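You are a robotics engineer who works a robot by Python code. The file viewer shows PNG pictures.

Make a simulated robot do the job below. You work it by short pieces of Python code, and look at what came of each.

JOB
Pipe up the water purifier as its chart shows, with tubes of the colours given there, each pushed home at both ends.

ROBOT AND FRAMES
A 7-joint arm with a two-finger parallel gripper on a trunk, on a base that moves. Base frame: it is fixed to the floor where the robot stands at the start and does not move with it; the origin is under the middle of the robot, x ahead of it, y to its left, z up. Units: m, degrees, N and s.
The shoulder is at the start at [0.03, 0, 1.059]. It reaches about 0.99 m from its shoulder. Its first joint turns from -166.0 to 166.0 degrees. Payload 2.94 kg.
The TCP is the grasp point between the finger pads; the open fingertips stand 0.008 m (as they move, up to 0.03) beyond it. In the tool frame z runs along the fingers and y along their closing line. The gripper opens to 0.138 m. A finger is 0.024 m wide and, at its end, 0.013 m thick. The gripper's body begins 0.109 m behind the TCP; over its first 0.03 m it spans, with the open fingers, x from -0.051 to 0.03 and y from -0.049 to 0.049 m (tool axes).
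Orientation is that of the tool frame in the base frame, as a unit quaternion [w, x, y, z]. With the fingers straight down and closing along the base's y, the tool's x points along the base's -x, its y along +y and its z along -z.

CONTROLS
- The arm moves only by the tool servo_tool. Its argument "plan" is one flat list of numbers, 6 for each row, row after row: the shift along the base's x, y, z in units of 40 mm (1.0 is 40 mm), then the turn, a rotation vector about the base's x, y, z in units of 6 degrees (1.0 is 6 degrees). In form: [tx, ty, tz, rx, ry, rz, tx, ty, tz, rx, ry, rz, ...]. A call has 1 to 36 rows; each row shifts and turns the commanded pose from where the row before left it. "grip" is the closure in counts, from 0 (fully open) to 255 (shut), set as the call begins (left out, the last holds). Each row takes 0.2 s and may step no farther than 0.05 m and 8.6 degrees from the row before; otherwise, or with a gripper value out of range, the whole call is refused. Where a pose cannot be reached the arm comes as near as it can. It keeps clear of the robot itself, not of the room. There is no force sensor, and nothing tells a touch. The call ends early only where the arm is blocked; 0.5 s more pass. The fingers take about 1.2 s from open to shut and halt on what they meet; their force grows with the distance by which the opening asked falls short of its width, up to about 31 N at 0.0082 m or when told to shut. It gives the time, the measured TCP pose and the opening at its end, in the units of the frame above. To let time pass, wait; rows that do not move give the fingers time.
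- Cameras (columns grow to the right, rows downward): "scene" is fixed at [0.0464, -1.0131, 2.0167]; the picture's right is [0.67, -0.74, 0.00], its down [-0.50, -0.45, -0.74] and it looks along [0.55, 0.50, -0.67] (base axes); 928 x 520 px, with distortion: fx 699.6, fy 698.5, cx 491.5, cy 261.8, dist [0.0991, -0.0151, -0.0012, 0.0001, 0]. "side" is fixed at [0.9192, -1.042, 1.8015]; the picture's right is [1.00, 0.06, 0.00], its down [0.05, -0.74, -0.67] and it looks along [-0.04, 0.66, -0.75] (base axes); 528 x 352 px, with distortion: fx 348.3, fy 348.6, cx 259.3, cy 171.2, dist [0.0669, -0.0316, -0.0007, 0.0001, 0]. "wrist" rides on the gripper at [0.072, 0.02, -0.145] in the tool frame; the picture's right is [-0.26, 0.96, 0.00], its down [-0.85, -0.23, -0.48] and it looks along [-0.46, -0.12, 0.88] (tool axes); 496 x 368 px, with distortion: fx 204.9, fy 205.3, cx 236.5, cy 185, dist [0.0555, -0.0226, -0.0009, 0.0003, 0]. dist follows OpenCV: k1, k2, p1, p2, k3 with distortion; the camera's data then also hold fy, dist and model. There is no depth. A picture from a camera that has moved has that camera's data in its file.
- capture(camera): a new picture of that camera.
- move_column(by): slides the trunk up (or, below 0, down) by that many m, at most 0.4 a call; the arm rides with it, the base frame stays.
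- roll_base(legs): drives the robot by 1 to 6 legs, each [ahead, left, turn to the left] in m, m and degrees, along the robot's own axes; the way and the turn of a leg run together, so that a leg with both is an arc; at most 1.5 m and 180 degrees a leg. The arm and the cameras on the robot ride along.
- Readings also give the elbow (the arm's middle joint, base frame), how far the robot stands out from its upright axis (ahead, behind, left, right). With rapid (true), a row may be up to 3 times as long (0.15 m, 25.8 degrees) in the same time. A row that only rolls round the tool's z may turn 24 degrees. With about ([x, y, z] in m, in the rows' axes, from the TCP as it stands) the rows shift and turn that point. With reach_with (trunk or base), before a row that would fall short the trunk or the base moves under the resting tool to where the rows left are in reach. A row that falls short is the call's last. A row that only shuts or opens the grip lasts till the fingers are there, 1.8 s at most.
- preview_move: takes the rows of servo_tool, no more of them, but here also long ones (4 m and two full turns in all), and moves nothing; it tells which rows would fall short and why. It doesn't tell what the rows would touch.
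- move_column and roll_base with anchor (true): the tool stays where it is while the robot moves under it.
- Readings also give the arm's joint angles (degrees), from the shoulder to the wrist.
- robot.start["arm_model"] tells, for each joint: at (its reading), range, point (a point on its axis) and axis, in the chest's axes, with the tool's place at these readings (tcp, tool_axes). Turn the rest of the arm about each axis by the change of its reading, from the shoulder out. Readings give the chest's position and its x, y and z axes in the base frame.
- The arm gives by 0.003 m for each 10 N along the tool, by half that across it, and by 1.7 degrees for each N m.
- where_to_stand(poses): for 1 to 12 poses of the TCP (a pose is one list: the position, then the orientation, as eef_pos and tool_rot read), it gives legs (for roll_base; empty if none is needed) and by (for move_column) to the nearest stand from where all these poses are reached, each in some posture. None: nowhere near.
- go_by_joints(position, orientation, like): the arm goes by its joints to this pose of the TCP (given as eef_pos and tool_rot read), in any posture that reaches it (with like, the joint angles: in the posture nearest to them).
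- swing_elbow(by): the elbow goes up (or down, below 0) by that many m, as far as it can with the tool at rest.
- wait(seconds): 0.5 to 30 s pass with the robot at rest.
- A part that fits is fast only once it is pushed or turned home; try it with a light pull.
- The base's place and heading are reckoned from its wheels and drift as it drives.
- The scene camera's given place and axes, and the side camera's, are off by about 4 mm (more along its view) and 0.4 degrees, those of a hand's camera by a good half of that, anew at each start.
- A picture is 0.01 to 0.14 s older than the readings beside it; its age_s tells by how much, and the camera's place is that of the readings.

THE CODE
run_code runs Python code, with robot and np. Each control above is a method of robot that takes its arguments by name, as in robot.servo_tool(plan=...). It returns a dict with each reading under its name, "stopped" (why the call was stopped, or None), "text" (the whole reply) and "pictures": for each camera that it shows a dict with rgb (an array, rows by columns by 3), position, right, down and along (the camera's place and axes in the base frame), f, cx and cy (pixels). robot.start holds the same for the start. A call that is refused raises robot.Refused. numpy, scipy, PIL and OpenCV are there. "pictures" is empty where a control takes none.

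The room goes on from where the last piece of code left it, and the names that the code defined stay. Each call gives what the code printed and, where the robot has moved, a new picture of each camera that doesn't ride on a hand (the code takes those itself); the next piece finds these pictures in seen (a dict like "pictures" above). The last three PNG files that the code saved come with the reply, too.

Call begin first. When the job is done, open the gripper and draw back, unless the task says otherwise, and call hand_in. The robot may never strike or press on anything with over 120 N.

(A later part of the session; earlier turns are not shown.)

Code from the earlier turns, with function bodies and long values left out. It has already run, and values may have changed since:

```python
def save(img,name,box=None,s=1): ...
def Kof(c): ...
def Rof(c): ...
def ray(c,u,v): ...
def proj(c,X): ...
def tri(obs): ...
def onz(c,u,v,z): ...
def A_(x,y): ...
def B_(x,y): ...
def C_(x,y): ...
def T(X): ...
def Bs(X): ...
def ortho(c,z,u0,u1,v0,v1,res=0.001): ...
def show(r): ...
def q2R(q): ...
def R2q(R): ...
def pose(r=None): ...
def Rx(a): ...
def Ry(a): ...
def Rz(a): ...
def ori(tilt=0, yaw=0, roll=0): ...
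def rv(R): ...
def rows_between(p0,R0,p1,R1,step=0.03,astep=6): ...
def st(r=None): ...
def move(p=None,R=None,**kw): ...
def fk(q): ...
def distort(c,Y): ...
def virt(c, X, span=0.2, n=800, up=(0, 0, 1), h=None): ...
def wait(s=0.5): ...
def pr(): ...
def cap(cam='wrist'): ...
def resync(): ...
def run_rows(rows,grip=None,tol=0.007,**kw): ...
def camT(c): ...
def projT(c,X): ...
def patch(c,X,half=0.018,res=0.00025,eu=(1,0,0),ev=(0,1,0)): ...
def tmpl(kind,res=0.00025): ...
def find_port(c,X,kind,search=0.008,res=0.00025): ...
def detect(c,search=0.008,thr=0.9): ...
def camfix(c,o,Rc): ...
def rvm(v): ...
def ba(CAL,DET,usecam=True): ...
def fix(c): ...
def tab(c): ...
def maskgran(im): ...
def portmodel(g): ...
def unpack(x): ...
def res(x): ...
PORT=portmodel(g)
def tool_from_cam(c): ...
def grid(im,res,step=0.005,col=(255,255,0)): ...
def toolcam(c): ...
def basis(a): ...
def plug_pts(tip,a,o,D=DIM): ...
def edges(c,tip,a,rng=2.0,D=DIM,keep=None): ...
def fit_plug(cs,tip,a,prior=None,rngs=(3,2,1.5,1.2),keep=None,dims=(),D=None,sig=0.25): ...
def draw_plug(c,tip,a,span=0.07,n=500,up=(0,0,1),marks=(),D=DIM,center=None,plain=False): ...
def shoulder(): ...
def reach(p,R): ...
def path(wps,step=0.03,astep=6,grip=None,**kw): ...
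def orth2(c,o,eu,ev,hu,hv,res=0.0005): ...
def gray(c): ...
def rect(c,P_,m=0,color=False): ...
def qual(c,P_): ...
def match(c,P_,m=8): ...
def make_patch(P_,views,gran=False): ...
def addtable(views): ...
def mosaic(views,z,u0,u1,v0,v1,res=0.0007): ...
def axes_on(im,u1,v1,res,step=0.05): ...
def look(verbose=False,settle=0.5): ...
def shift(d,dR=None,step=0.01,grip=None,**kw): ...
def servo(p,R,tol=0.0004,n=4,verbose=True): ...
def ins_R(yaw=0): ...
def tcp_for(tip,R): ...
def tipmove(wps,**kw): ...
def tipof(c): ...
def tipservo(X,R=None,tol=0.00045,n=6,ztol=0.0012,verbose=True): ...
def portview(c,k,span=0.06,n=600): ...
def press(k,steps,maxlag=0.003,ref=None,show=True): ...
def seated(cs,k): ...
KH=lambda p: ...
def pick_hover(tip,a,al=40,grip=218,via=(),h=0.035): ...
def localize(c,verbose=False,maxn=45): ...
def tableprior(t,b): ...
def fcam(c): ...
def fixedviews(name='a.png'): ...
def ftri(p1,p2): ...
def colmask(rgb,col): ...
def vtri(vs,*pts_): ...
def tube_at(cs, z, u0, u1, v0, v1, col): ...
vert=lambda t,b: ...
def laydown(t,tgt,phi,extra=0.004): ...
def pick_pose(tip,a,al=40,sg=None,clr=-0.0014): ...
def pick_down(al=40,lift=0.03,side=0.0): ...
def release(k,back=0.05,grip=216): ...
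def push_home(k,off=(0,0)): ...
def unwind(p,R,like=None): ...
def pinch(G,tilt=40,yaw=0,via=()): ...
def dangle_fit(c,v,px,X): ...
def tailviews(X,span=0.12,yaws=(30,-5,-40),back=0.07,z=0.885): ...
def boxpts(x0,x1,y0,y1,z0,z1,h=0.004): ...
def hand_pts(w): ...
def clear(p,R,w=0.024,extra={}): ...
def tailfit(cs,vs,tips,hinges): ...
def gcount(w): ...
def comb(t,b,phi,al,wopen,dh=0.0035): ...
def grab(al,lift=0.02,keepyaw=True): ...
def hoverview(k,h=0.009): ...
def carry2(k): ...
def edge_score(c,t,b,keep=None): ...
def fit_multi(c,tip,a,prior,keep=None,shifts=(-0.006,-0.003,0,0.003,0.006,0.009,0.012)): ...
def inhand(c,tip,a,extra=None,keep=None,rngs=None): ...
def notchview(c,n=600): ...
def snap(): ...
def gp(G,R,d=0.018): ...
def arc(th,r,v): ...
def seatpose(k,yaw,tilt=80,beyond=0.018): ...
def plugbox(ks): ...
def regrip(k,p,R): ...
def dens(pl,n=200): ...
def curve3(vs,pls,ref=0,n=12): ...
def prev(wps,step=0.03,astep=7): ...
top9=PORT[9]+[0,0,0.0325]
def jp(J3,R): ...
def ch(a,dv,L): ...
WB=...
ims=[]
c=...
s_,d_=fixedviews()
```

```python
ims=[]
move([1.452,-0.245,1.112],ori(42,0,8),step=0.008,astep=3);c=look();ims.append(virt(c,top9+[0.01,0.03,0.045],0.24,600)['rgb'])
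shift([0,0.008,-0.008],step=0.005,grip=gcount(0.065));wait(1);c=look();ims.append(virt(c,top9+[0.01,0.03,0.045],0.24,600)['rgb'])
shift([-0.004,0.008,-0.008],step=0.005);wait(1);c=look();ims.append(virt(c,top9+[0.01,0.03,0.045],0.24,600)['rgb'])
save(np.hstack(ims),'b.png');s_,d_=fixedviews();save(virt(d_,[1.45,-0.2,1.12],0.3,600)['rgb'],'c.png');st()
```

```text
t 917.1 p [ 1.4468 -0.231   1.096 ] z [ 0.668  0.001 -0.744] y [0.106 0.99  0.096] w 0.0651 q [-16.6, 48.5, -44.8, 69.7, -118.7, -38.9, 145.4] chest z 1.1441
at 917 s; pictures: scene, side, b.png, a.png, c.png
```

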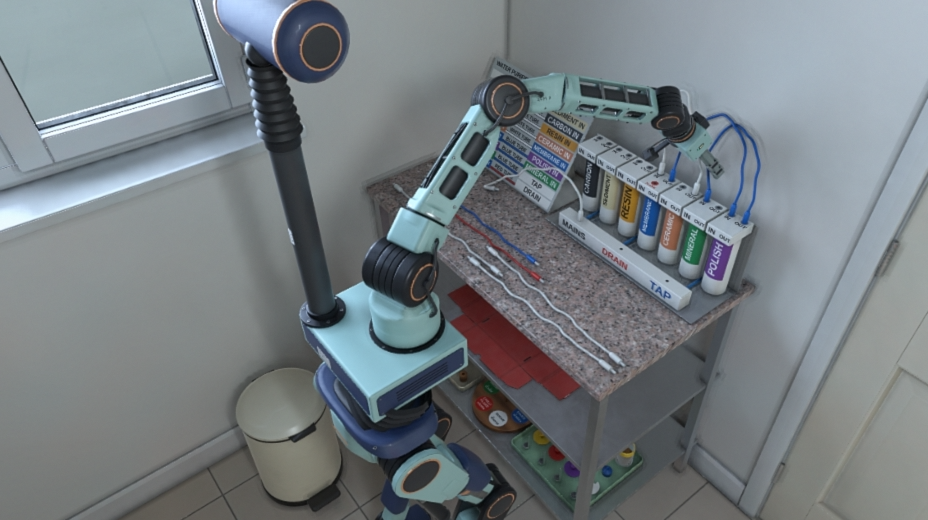

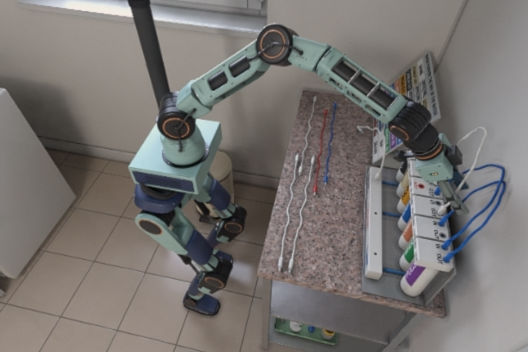

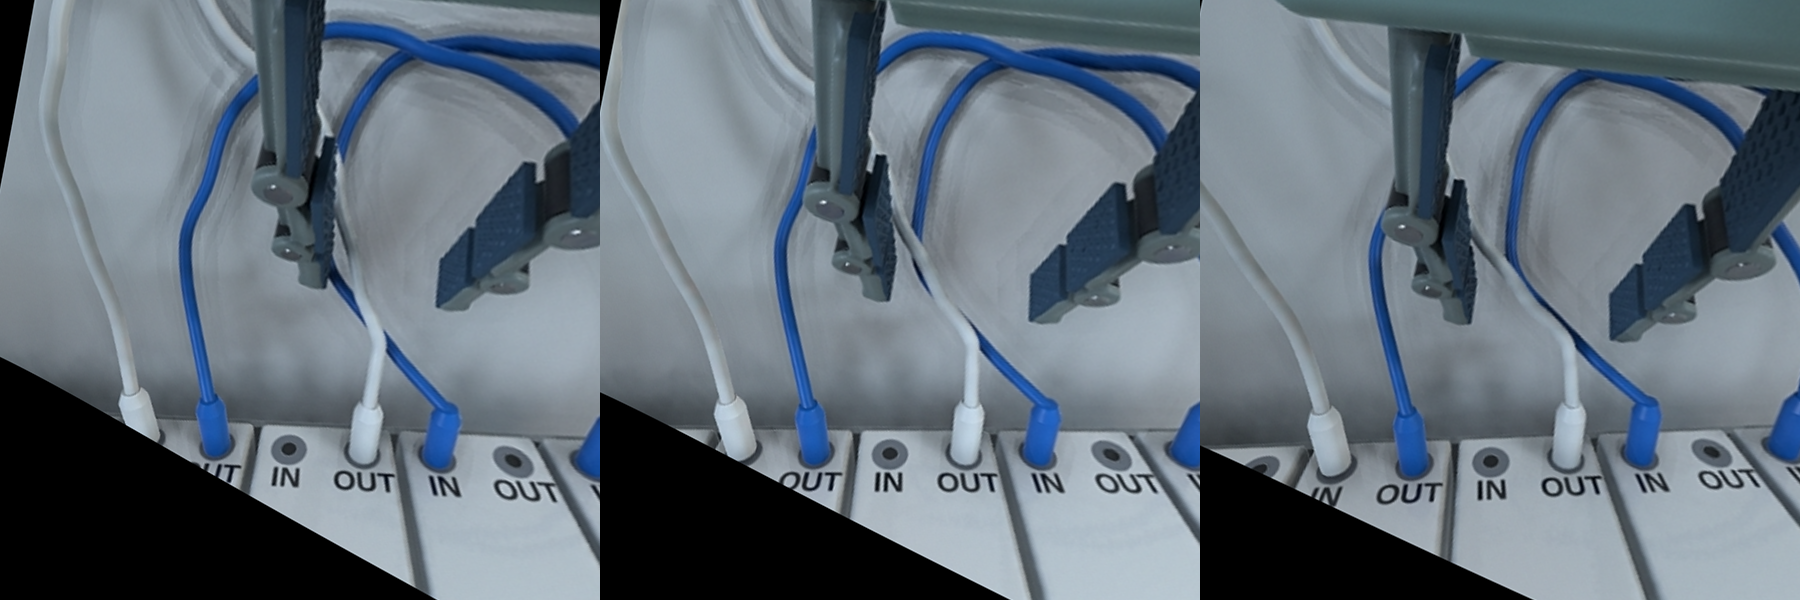

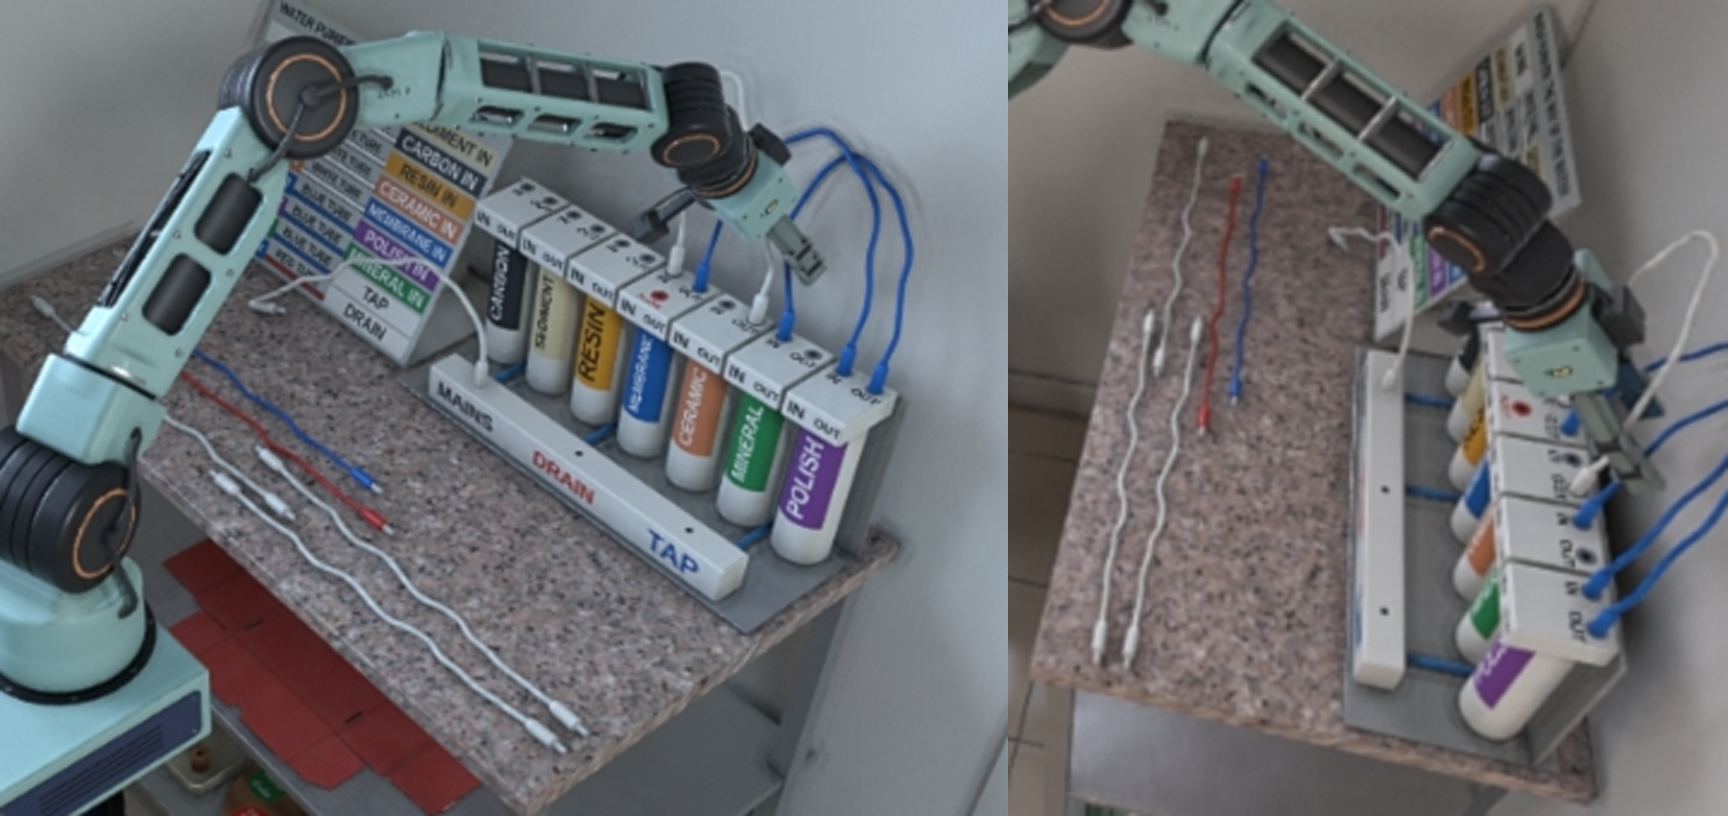

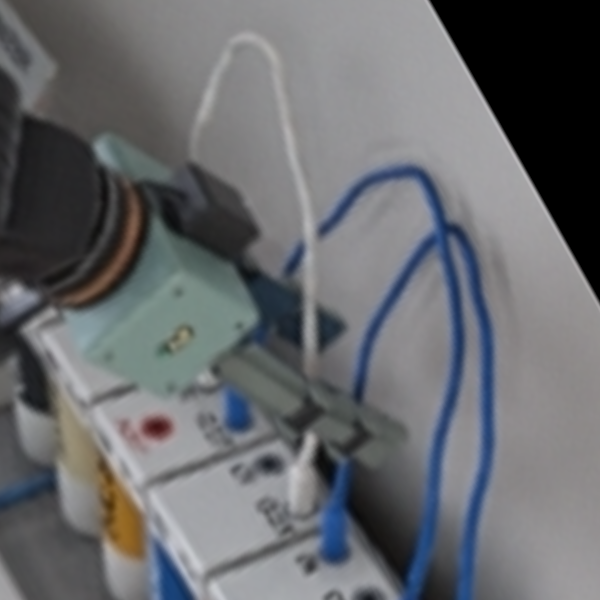

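```python
ims=[];sv=[virt(d_,[1.45,-0.17,1.13],0.26,600)['rgb']]
for d in ([0,0.007,-0.008],[-0.008,0.002,-0.003]):
    shift(d,step=0.005);wait(1.5);c=look();ims.append(virt(c,top9+[0.01,0.04,0.045],0.24,600)['rgb']);sv.append(virt(fcam(cap('side')),[1.45,-0.17,1.13],0.26,600)['rgb'])
save(np.hstack(ims),'b.png');save(np.hstack(sv),'c.png');st()
```

```text
t 922.9 p [ 1.4377 -0.2219  1.0869] z [ 0.669  0.002 -0.744] y [0.104 0.99  0.095] w 0.0651 q [-18.1, 47.4, -44.2, 73.4, -117.7, -36.5, 143.6] chest z 1.1441
at 923 s; pictures: scene, side, b.png, c.png
```

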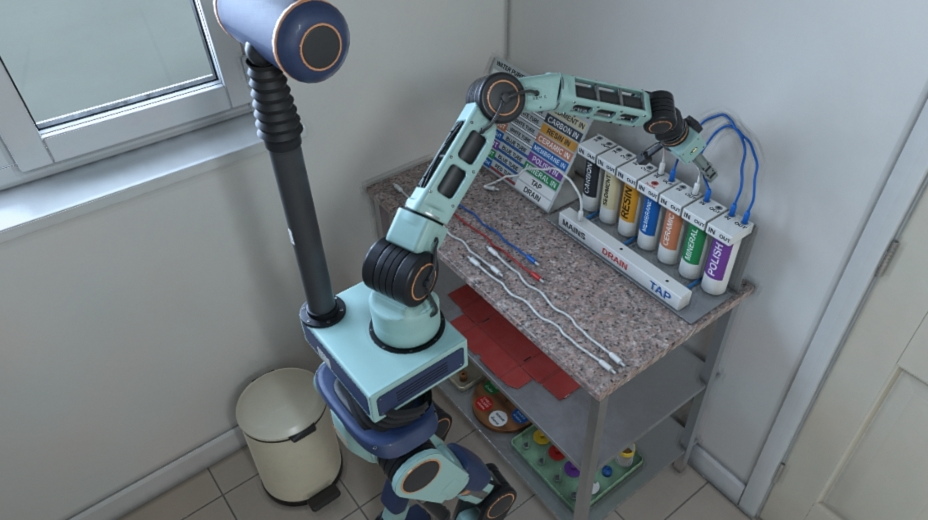

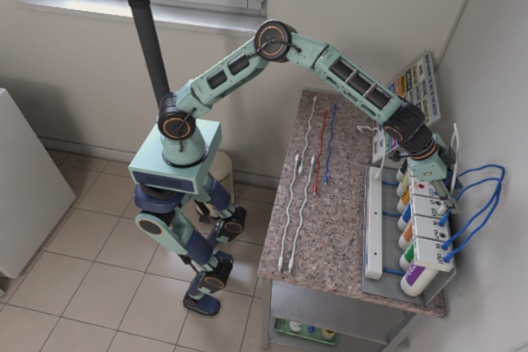

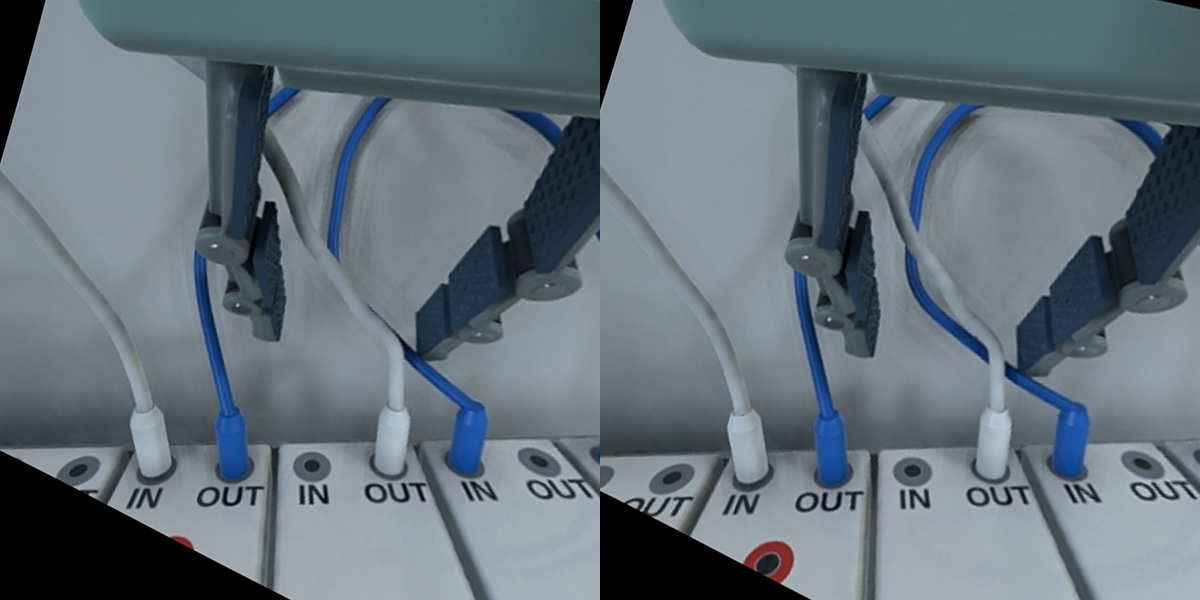

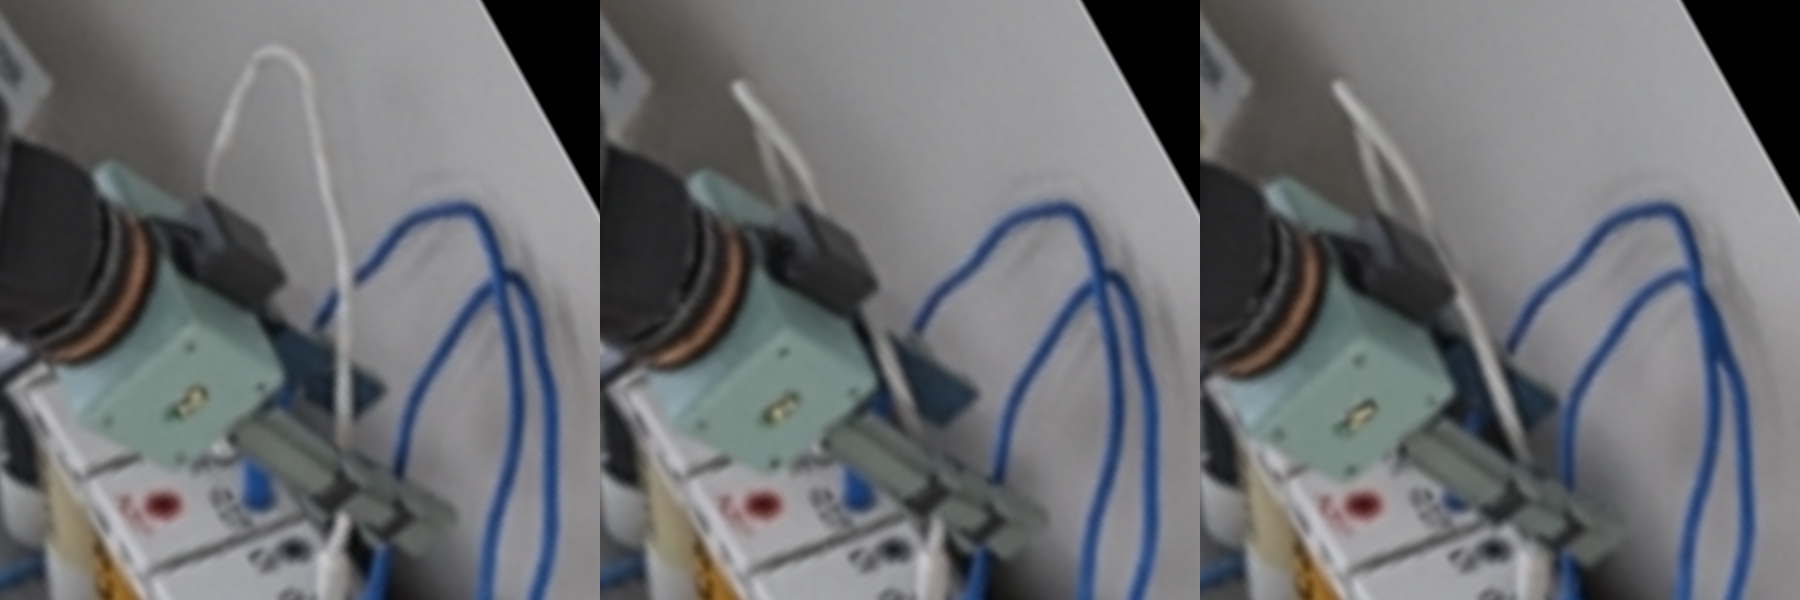

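```python
ims=[]
shift([0.002,-0.002,0.012],step=0.006);c=look();ims.append(virt(c,top9+[-0.01,0.04,0.04],0.26,600)['rgb'])
shift([-0.018,0.0,0.012],step=0.006);c=look();ims.append(virt(c,top9+[-0.01,0.04,0.04],0.26,600)['rgb'])
shift([-0.022,0.0,0.012],Ry(4),step=0.006);c=look();ims.append(virt(c,top9+[-0.01,0.04,0.04],0.26,600)['rgb'])
save(np.hstack(ims),'b.png');s_,d_=fixedviews();st()
```

```text
t 927.9 p [ 1.4012 -0.2233  1.1216] z [ 0.62  -0.004 -0.785] y [0.114 0.99  0.085] w 0.0651 q [-21.3, 42.0, -48.2, 76.0, -125.0, -42.7, 148.5] chest z 1.1427
at 928 s; pictures: scene, side, b.png, a.png
```

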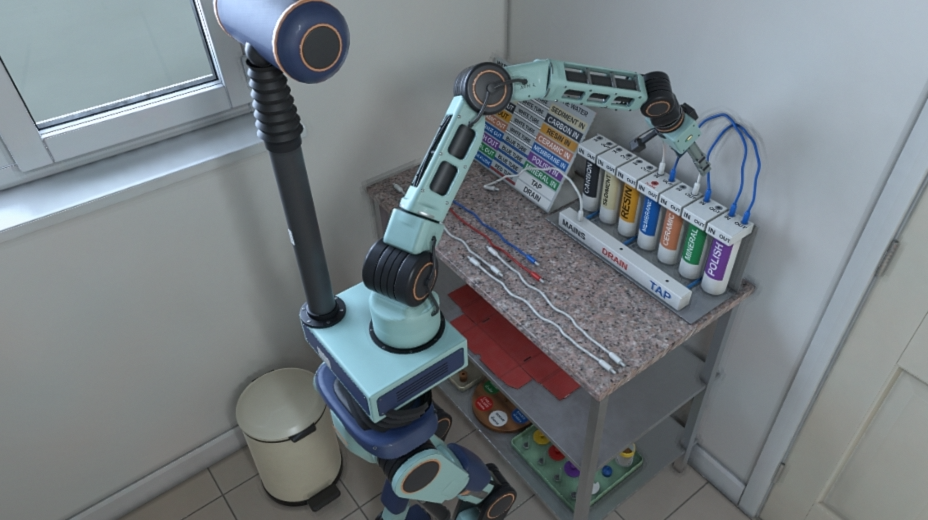

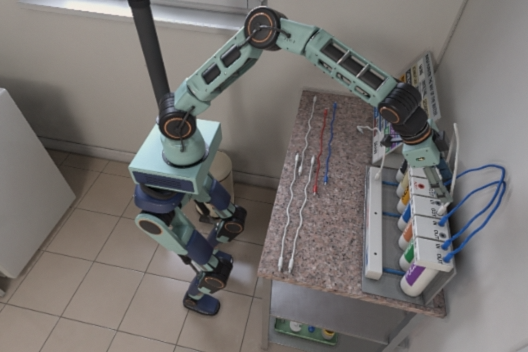

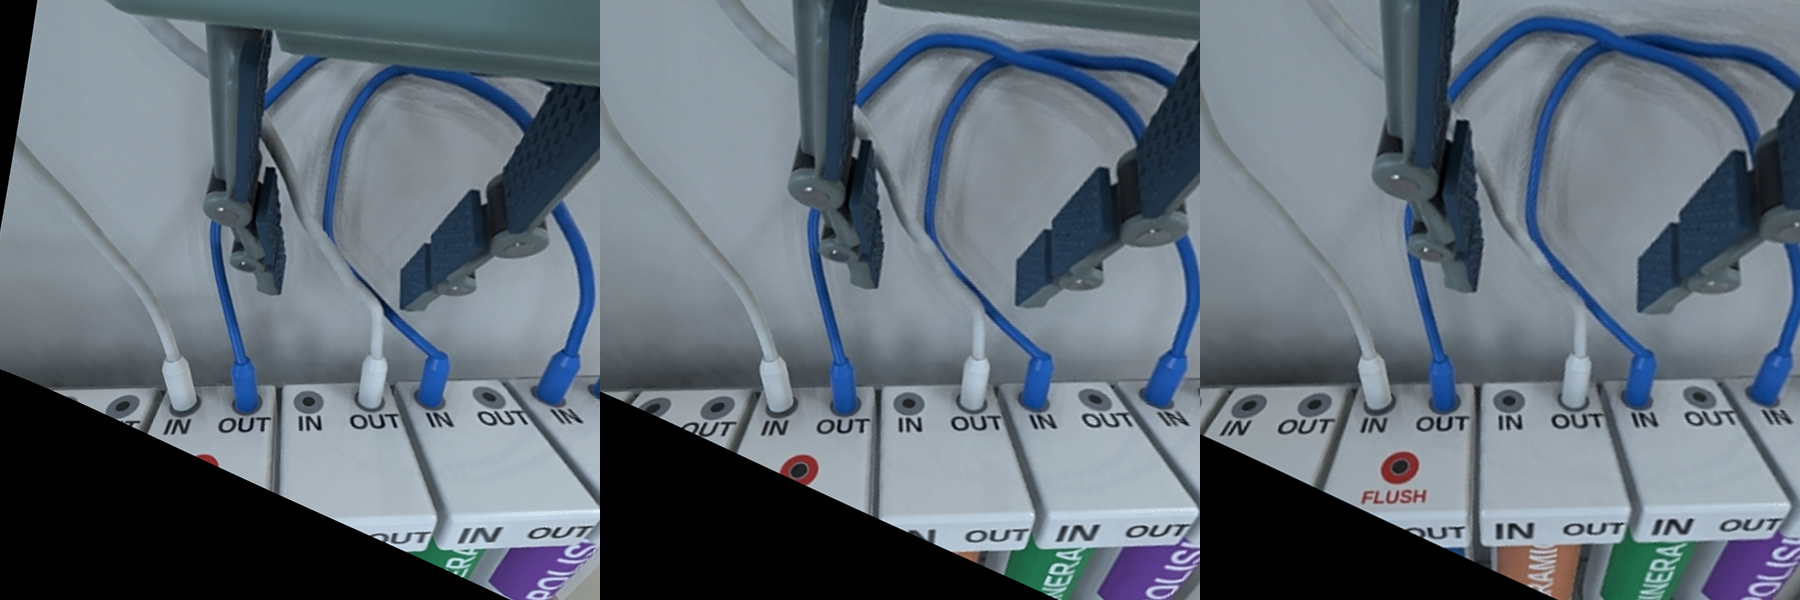

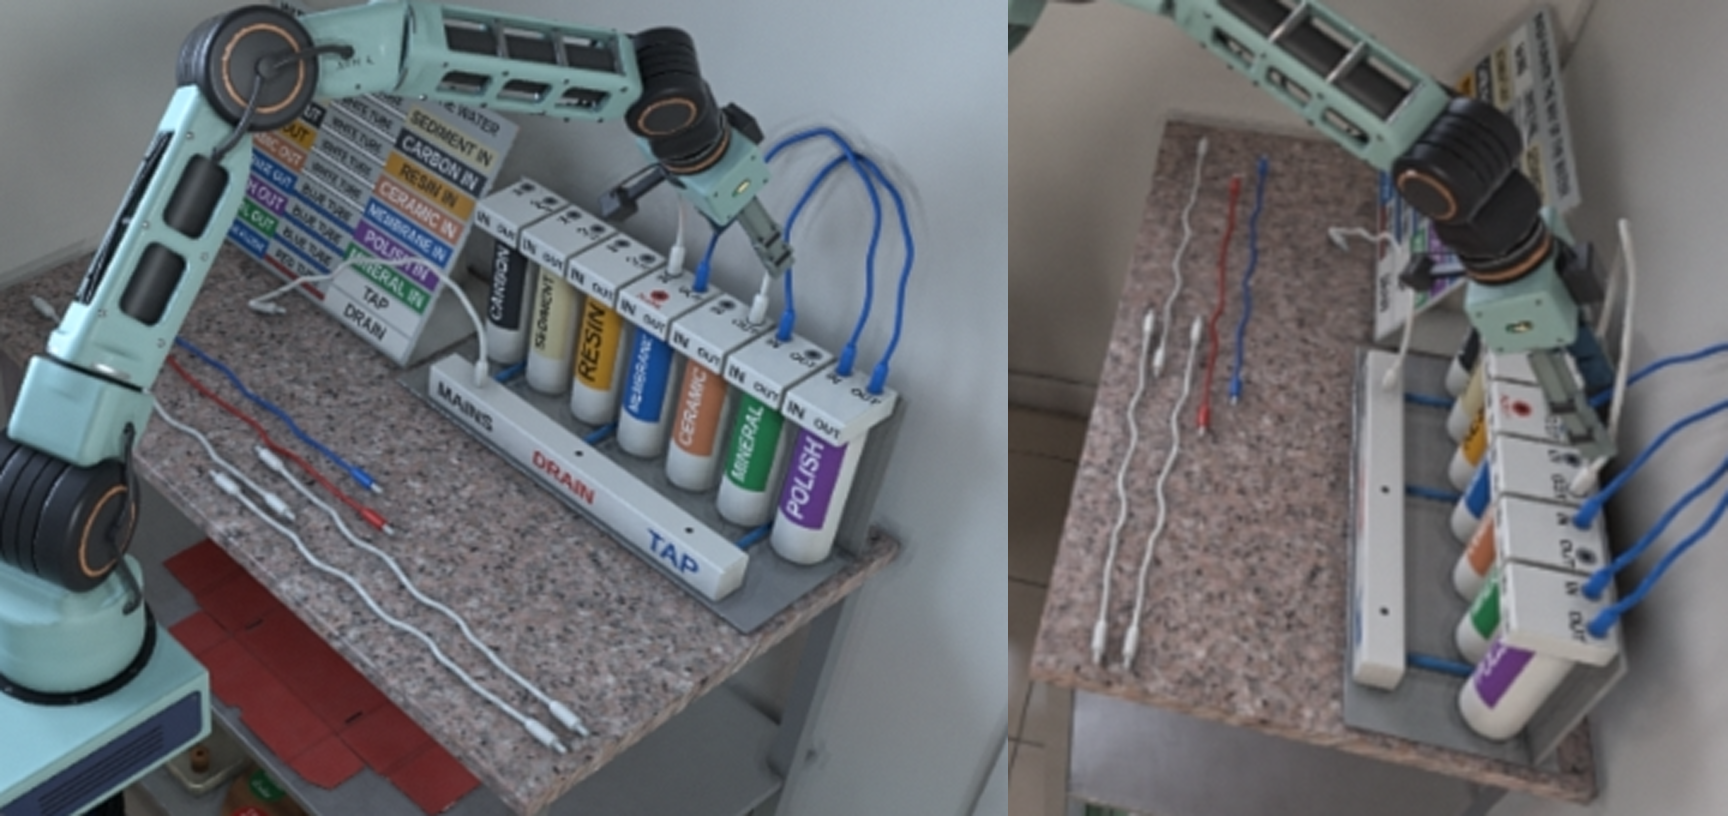

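```python
ims=[]
shift([-0.02,0.0,0.004],step=0.006);c=look();ims.append(virt(c,top9+[-0.01,0.06,0.06],0.3,600)['rgb'])
shift([-0.035,0.0,0.004],step=0.008);wait(2);c=look();ims.append(virt(c,top9+[-0.01,0.06,0.06],0.3,600)['rgb'])
wait(8);c=look();ims.append(virt(c,top9+[-0.01,0.06,0.06],0.3,600)['rgb'])
save(np.hstack(ims),'b.png');s_,d_=fixedviews();st()
```

```text
t 942.2 p [ 1.3471 -0.223   1.1292] z [ 0.618 -0.003 -0.786] y [0.112 0.99  0.084] w 0.0651 q [-27.1, 33.2, -50.5, 89.3, -126.1, -38.4, 143.9] chest z 1.1427
at 942 s; pictures: scene, side, b.png, a.png
```

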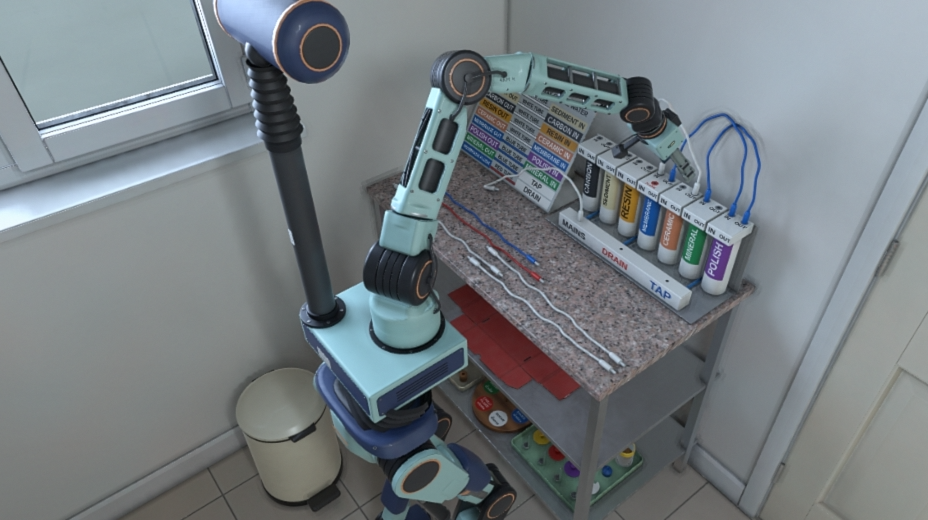

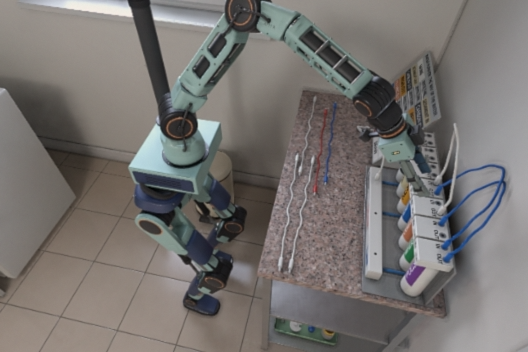

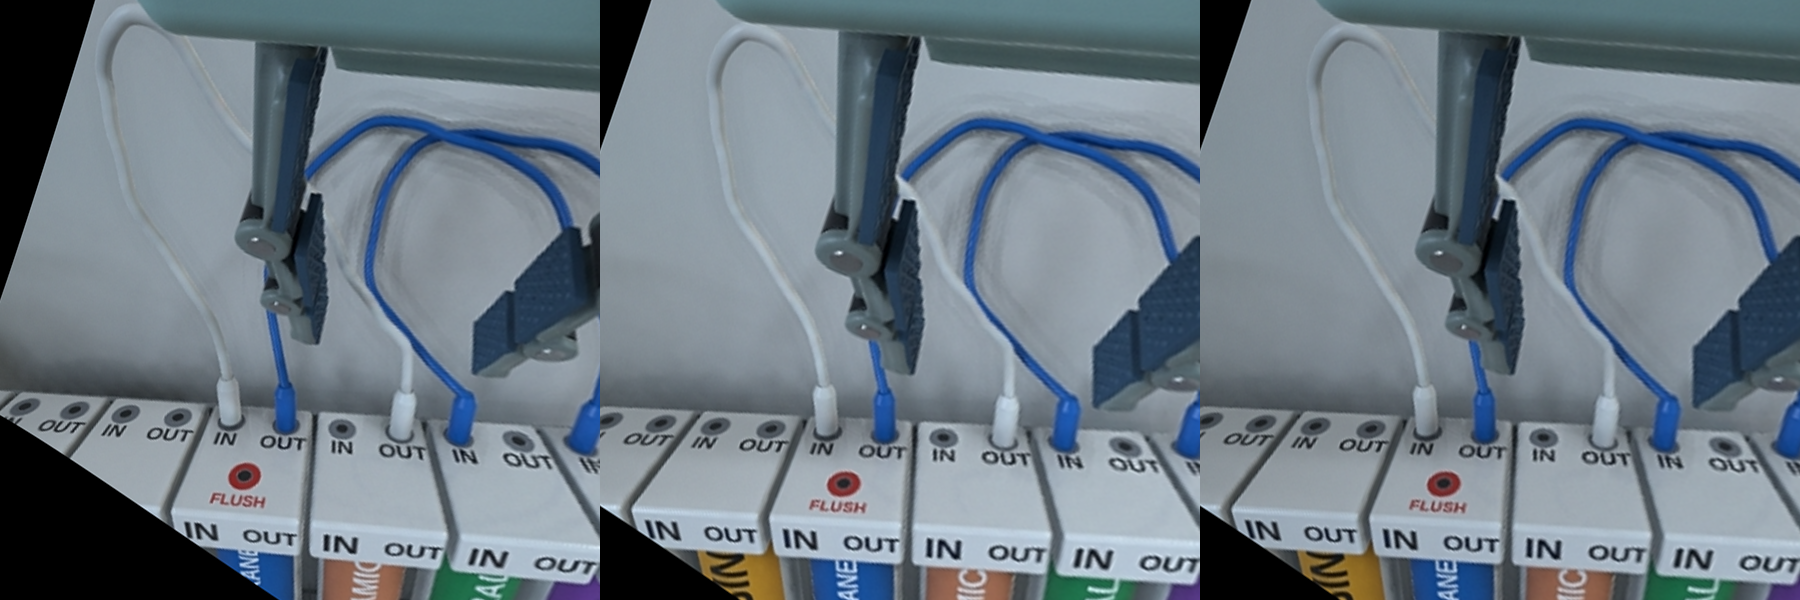

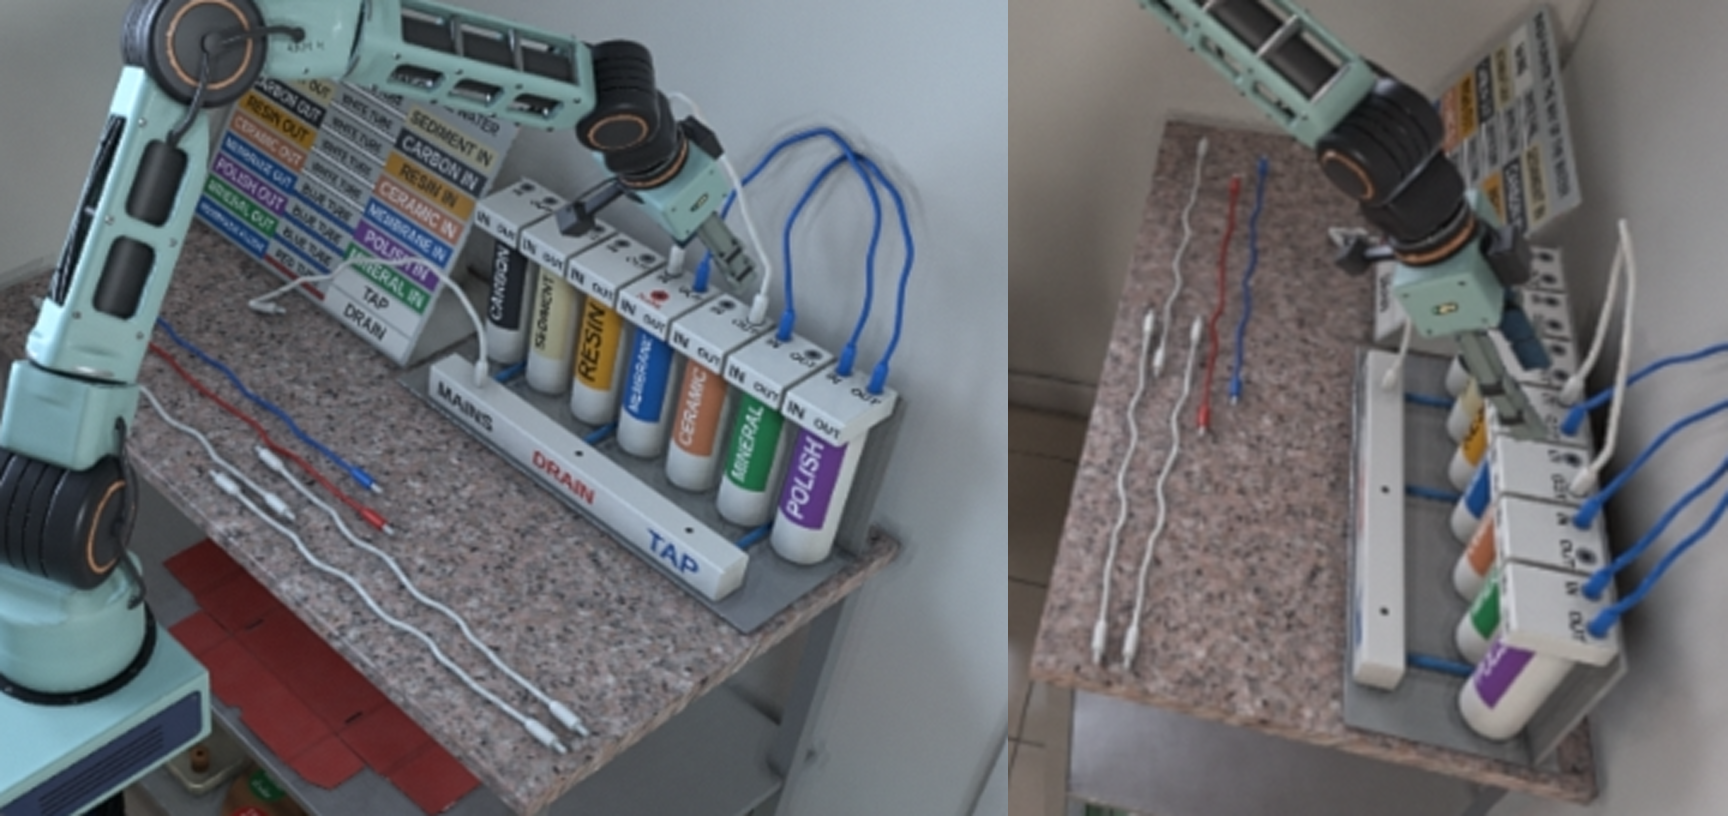

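```python
move([1.25,-0.18,1.15],ori(42,0),grip=216)
unwind([1.24,-0.15,1.13],ori(50,0),like=[0,15,0,120,0,5,0])
p6,R6=seatpose(6,0)
path([([1.31,-0.1335,1.07],ori(70,0)),(p6-0.045*R6[:,2]+[0,0,0.012],R6)],step=0.02,astep=5,grip=216)
c1=look(True);t,b=seated([c1],6);seated([c1],7)
save(np.hstack([draw_plug(c1,t,b,0.07,500,center=PORT[6]+[0,0,0.015]),draw_plug(c1,t,b,0.07,500,center=PORT[6]+[0,0,0.015],plain=True),virt(c1,PORT[6]+[0,0,0.03],0.25,500)['rgb']]),'b.png');fixedviews();st()
```

```text
t 947.9 p [ 1.2405 -0.1484  1.1284] z [ 0.767 -0.002 -0.642] y [0.004 1.    0.003] w 0.0213 q [-5.2, 5.9, -5.0, 123.1, -9.9, 0.9, 10.9] chest z 1.1427 
fix n 9 shift [ 1.56 -1.09  1.86] [ 0.01 -0.01  0.04] rms 0.92 sd [0.1  0.17 0.12]
seat 6 [  0.01   0.02 -13.89] [0.  0.1] 0.17
seat 7 [  0.04  -0.11 -13.81] [-0.5  0.4] 0.15
t 950.4 p [ 1.3629 -0.1352  1.0591] z [ 0.984  0.003 -0.178] y [-0.003  1.    -0.003] w 0.0213 q [-17.2, 38.8, -18.0, 117.0, 1.4, -53.9, 10.5] chest z 1.1425
at 950 s; pictures: scene, side, b.png, a.png
```

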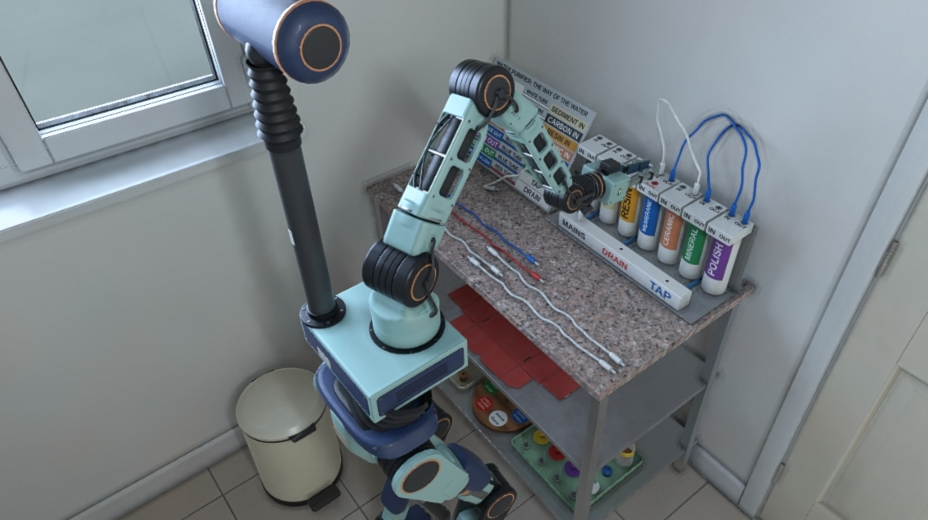

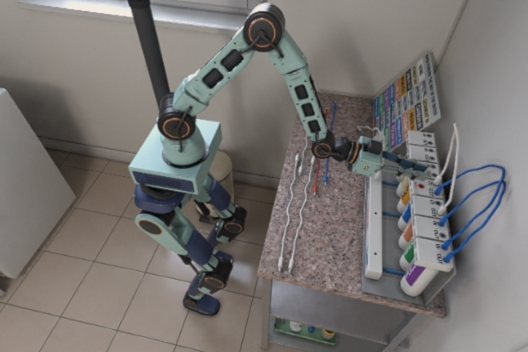

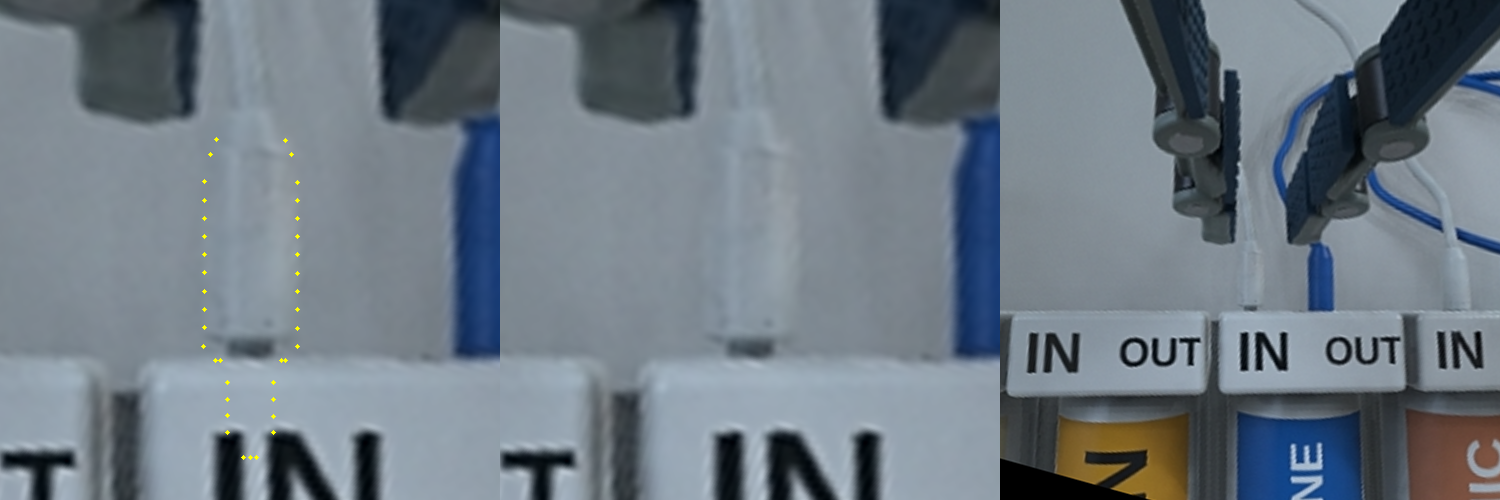

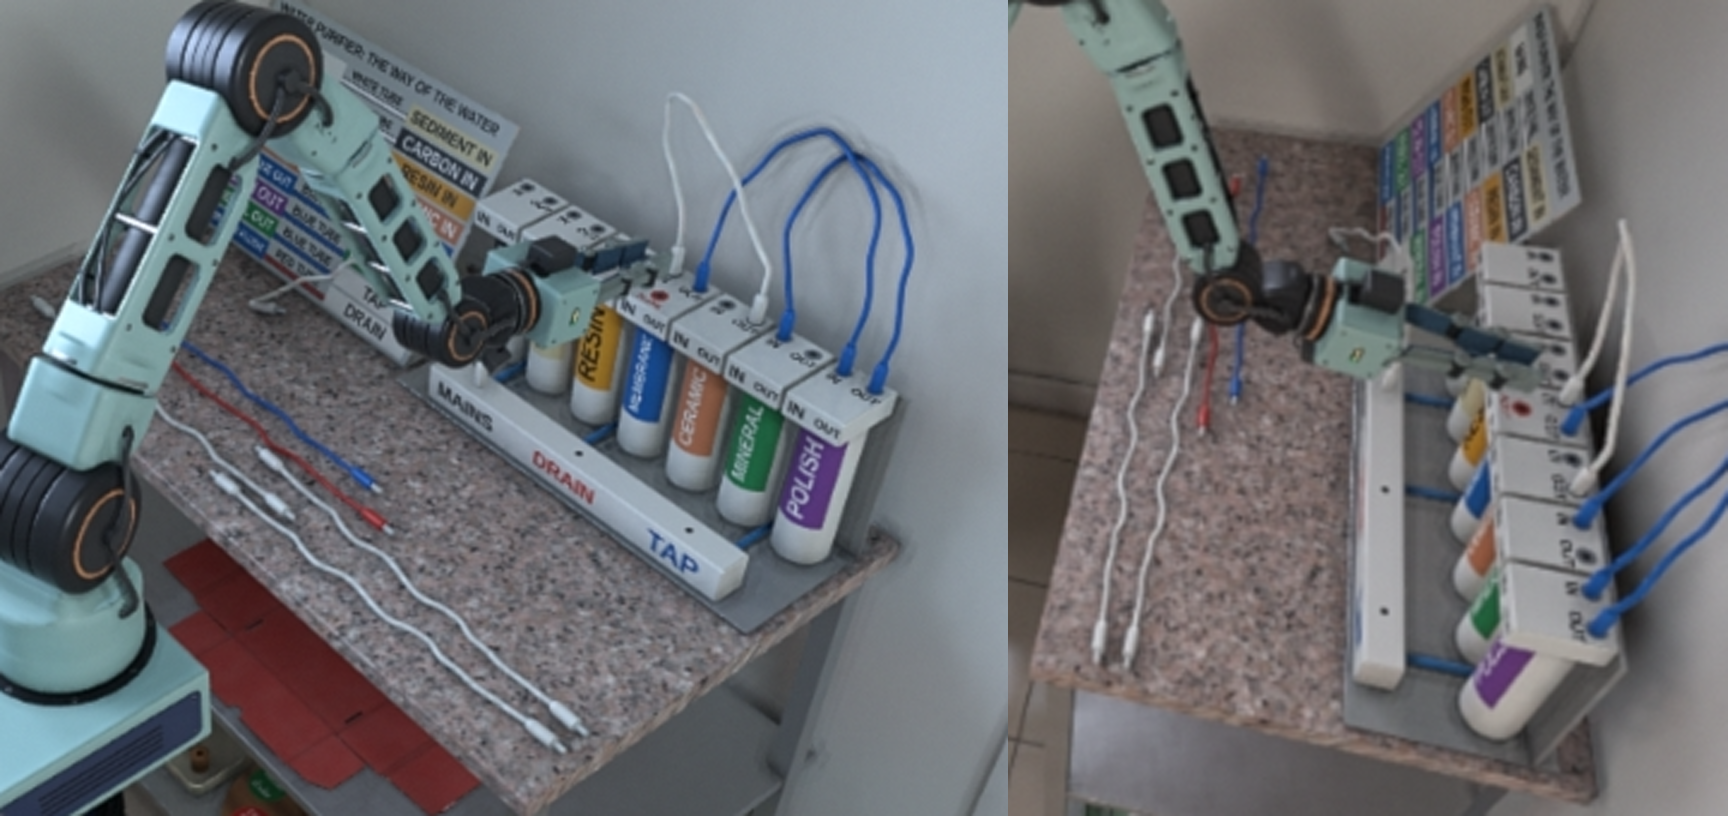

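```python
c=regrip(6,p6+[0,0,0.002],R6)
assert 0.009<c['w']<0.0142
c,lag=press(6,[0.002,0.002,0.002,0.0015,0.0015,0.0015,0.001,0.001,0.001],maxlag=0.0088);st()
```

```text
at [ 0.19 -0.87 -0.93]
at [0.1  0.53 0.78]
w 0.0129 closed [ 0.29 -0.33  0.98]
  tip-port [  0.03   0.02 -14.03] lag 1.97 tilt [ 0.26 -0.03] 0.0129 n 7
  tip-port [  0.01  -0.01 -14.03] lag 3.97 tilt [0.41 0.01] 0.0129 n 7
  tip-port [ -0.01  -0.03 -14.05] lag 5.94 tilt [0.65 0.07] 0.0129 n 6
  tip-port [  0.12  -0.03 -15.81] lag 5.68 tilt [0.77 0.06] 0.0129 n 7
  tip-port [  0.12  -0.04 -16.15] lag 6.85 tilt [0.83 0.08] 0.0129 n 7
  tip-port [  0.14  -0.02 -16.29] lag 8.21 tilt [0.93 0.11] 0.0129 n 7
  tip-port [  0.17  -0.03 -16.3 ] lag 9.19 tilt [0.98 0.13] 0.0129 n 7
t 962.0 p [ 1.407  -0.1332  1.0369] z [ 0.987  0.002 -0.16 ] y [-0.002  1.    -0.003] w 0.0129 q [-15.6, 46.7, -17.0, 107.0, 2.6, -52.5, 11.0] chest z 1.1418
at 962 s; pictures: scene, side, b.png, c.png
```

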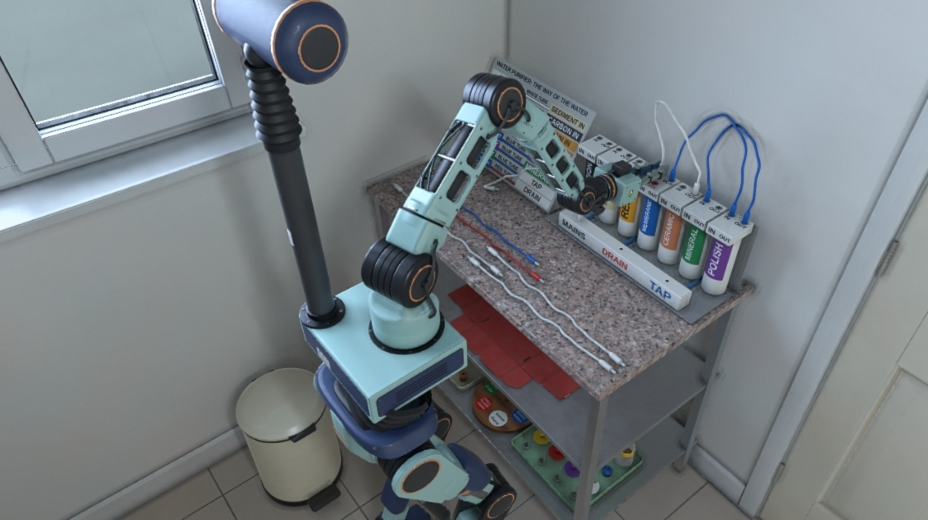

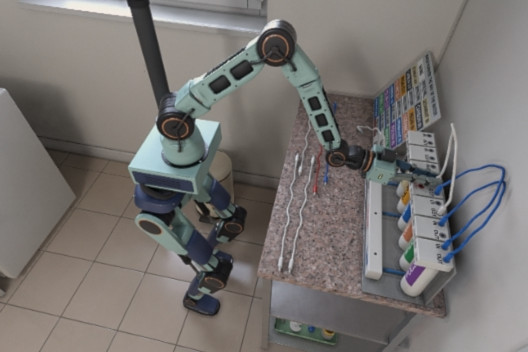

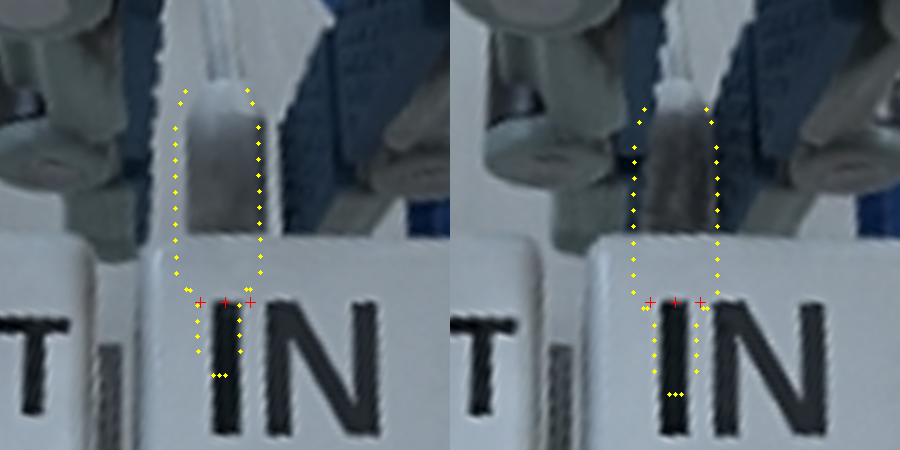

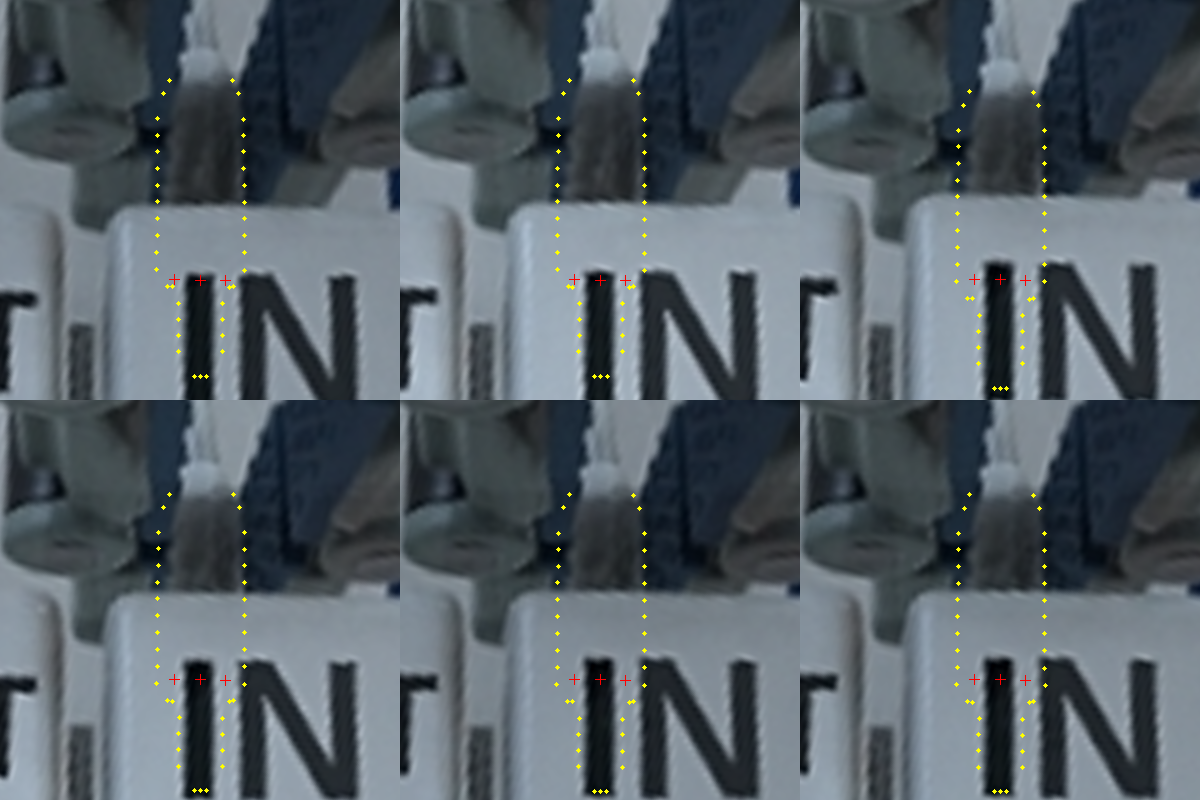

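```python
shift([0,0,lag-0.0007],tol=0.016);run_rows([[0]*6]*2,grip=216);c=look();ims=[virt(c,PORT[6]+[0,0,0.05],0.25,500)['rgb']]
shift([-0.02,0,0.002],step=0.008);c=look();ims.append(virt(c,PORT[6]+[0,0,0.05],0.25,500)['rgb'])
shift([-0.025,0,0.012],step=0.008);shift([0,-0.035,0.016]);c=look(True);ims.append(virt(c,PORT[7]+[0,0,0.05],0.25,500)['rgb'])
save(np.hstack(ims),'c.png')
save(virt(c,(PORT[7]+PORT[8])/2+[0,-0.01,0.015],0.19,1500,h=500)['rgb'],'b.png');fixedviews();st()
```

```text
fix n 8 shift [ 2.29 -0.75  0.5 ] [ 0.05 -0.    0.01] rms 0.91 sd [0.11 0.14 0.12]
t 968.1 p [ 1.363  -0.1672  1.065 ] z [ 0.985  0.001 -0.175] y [-0.002  1.    -0.004] w 0.0211 q [-13.1, 38.0, -18.2, 117.1, -3.6, -54.1, 12.6] chest z 1.1427
at 968 s; pictures: scene, side, c.png, b.png, a.png
```

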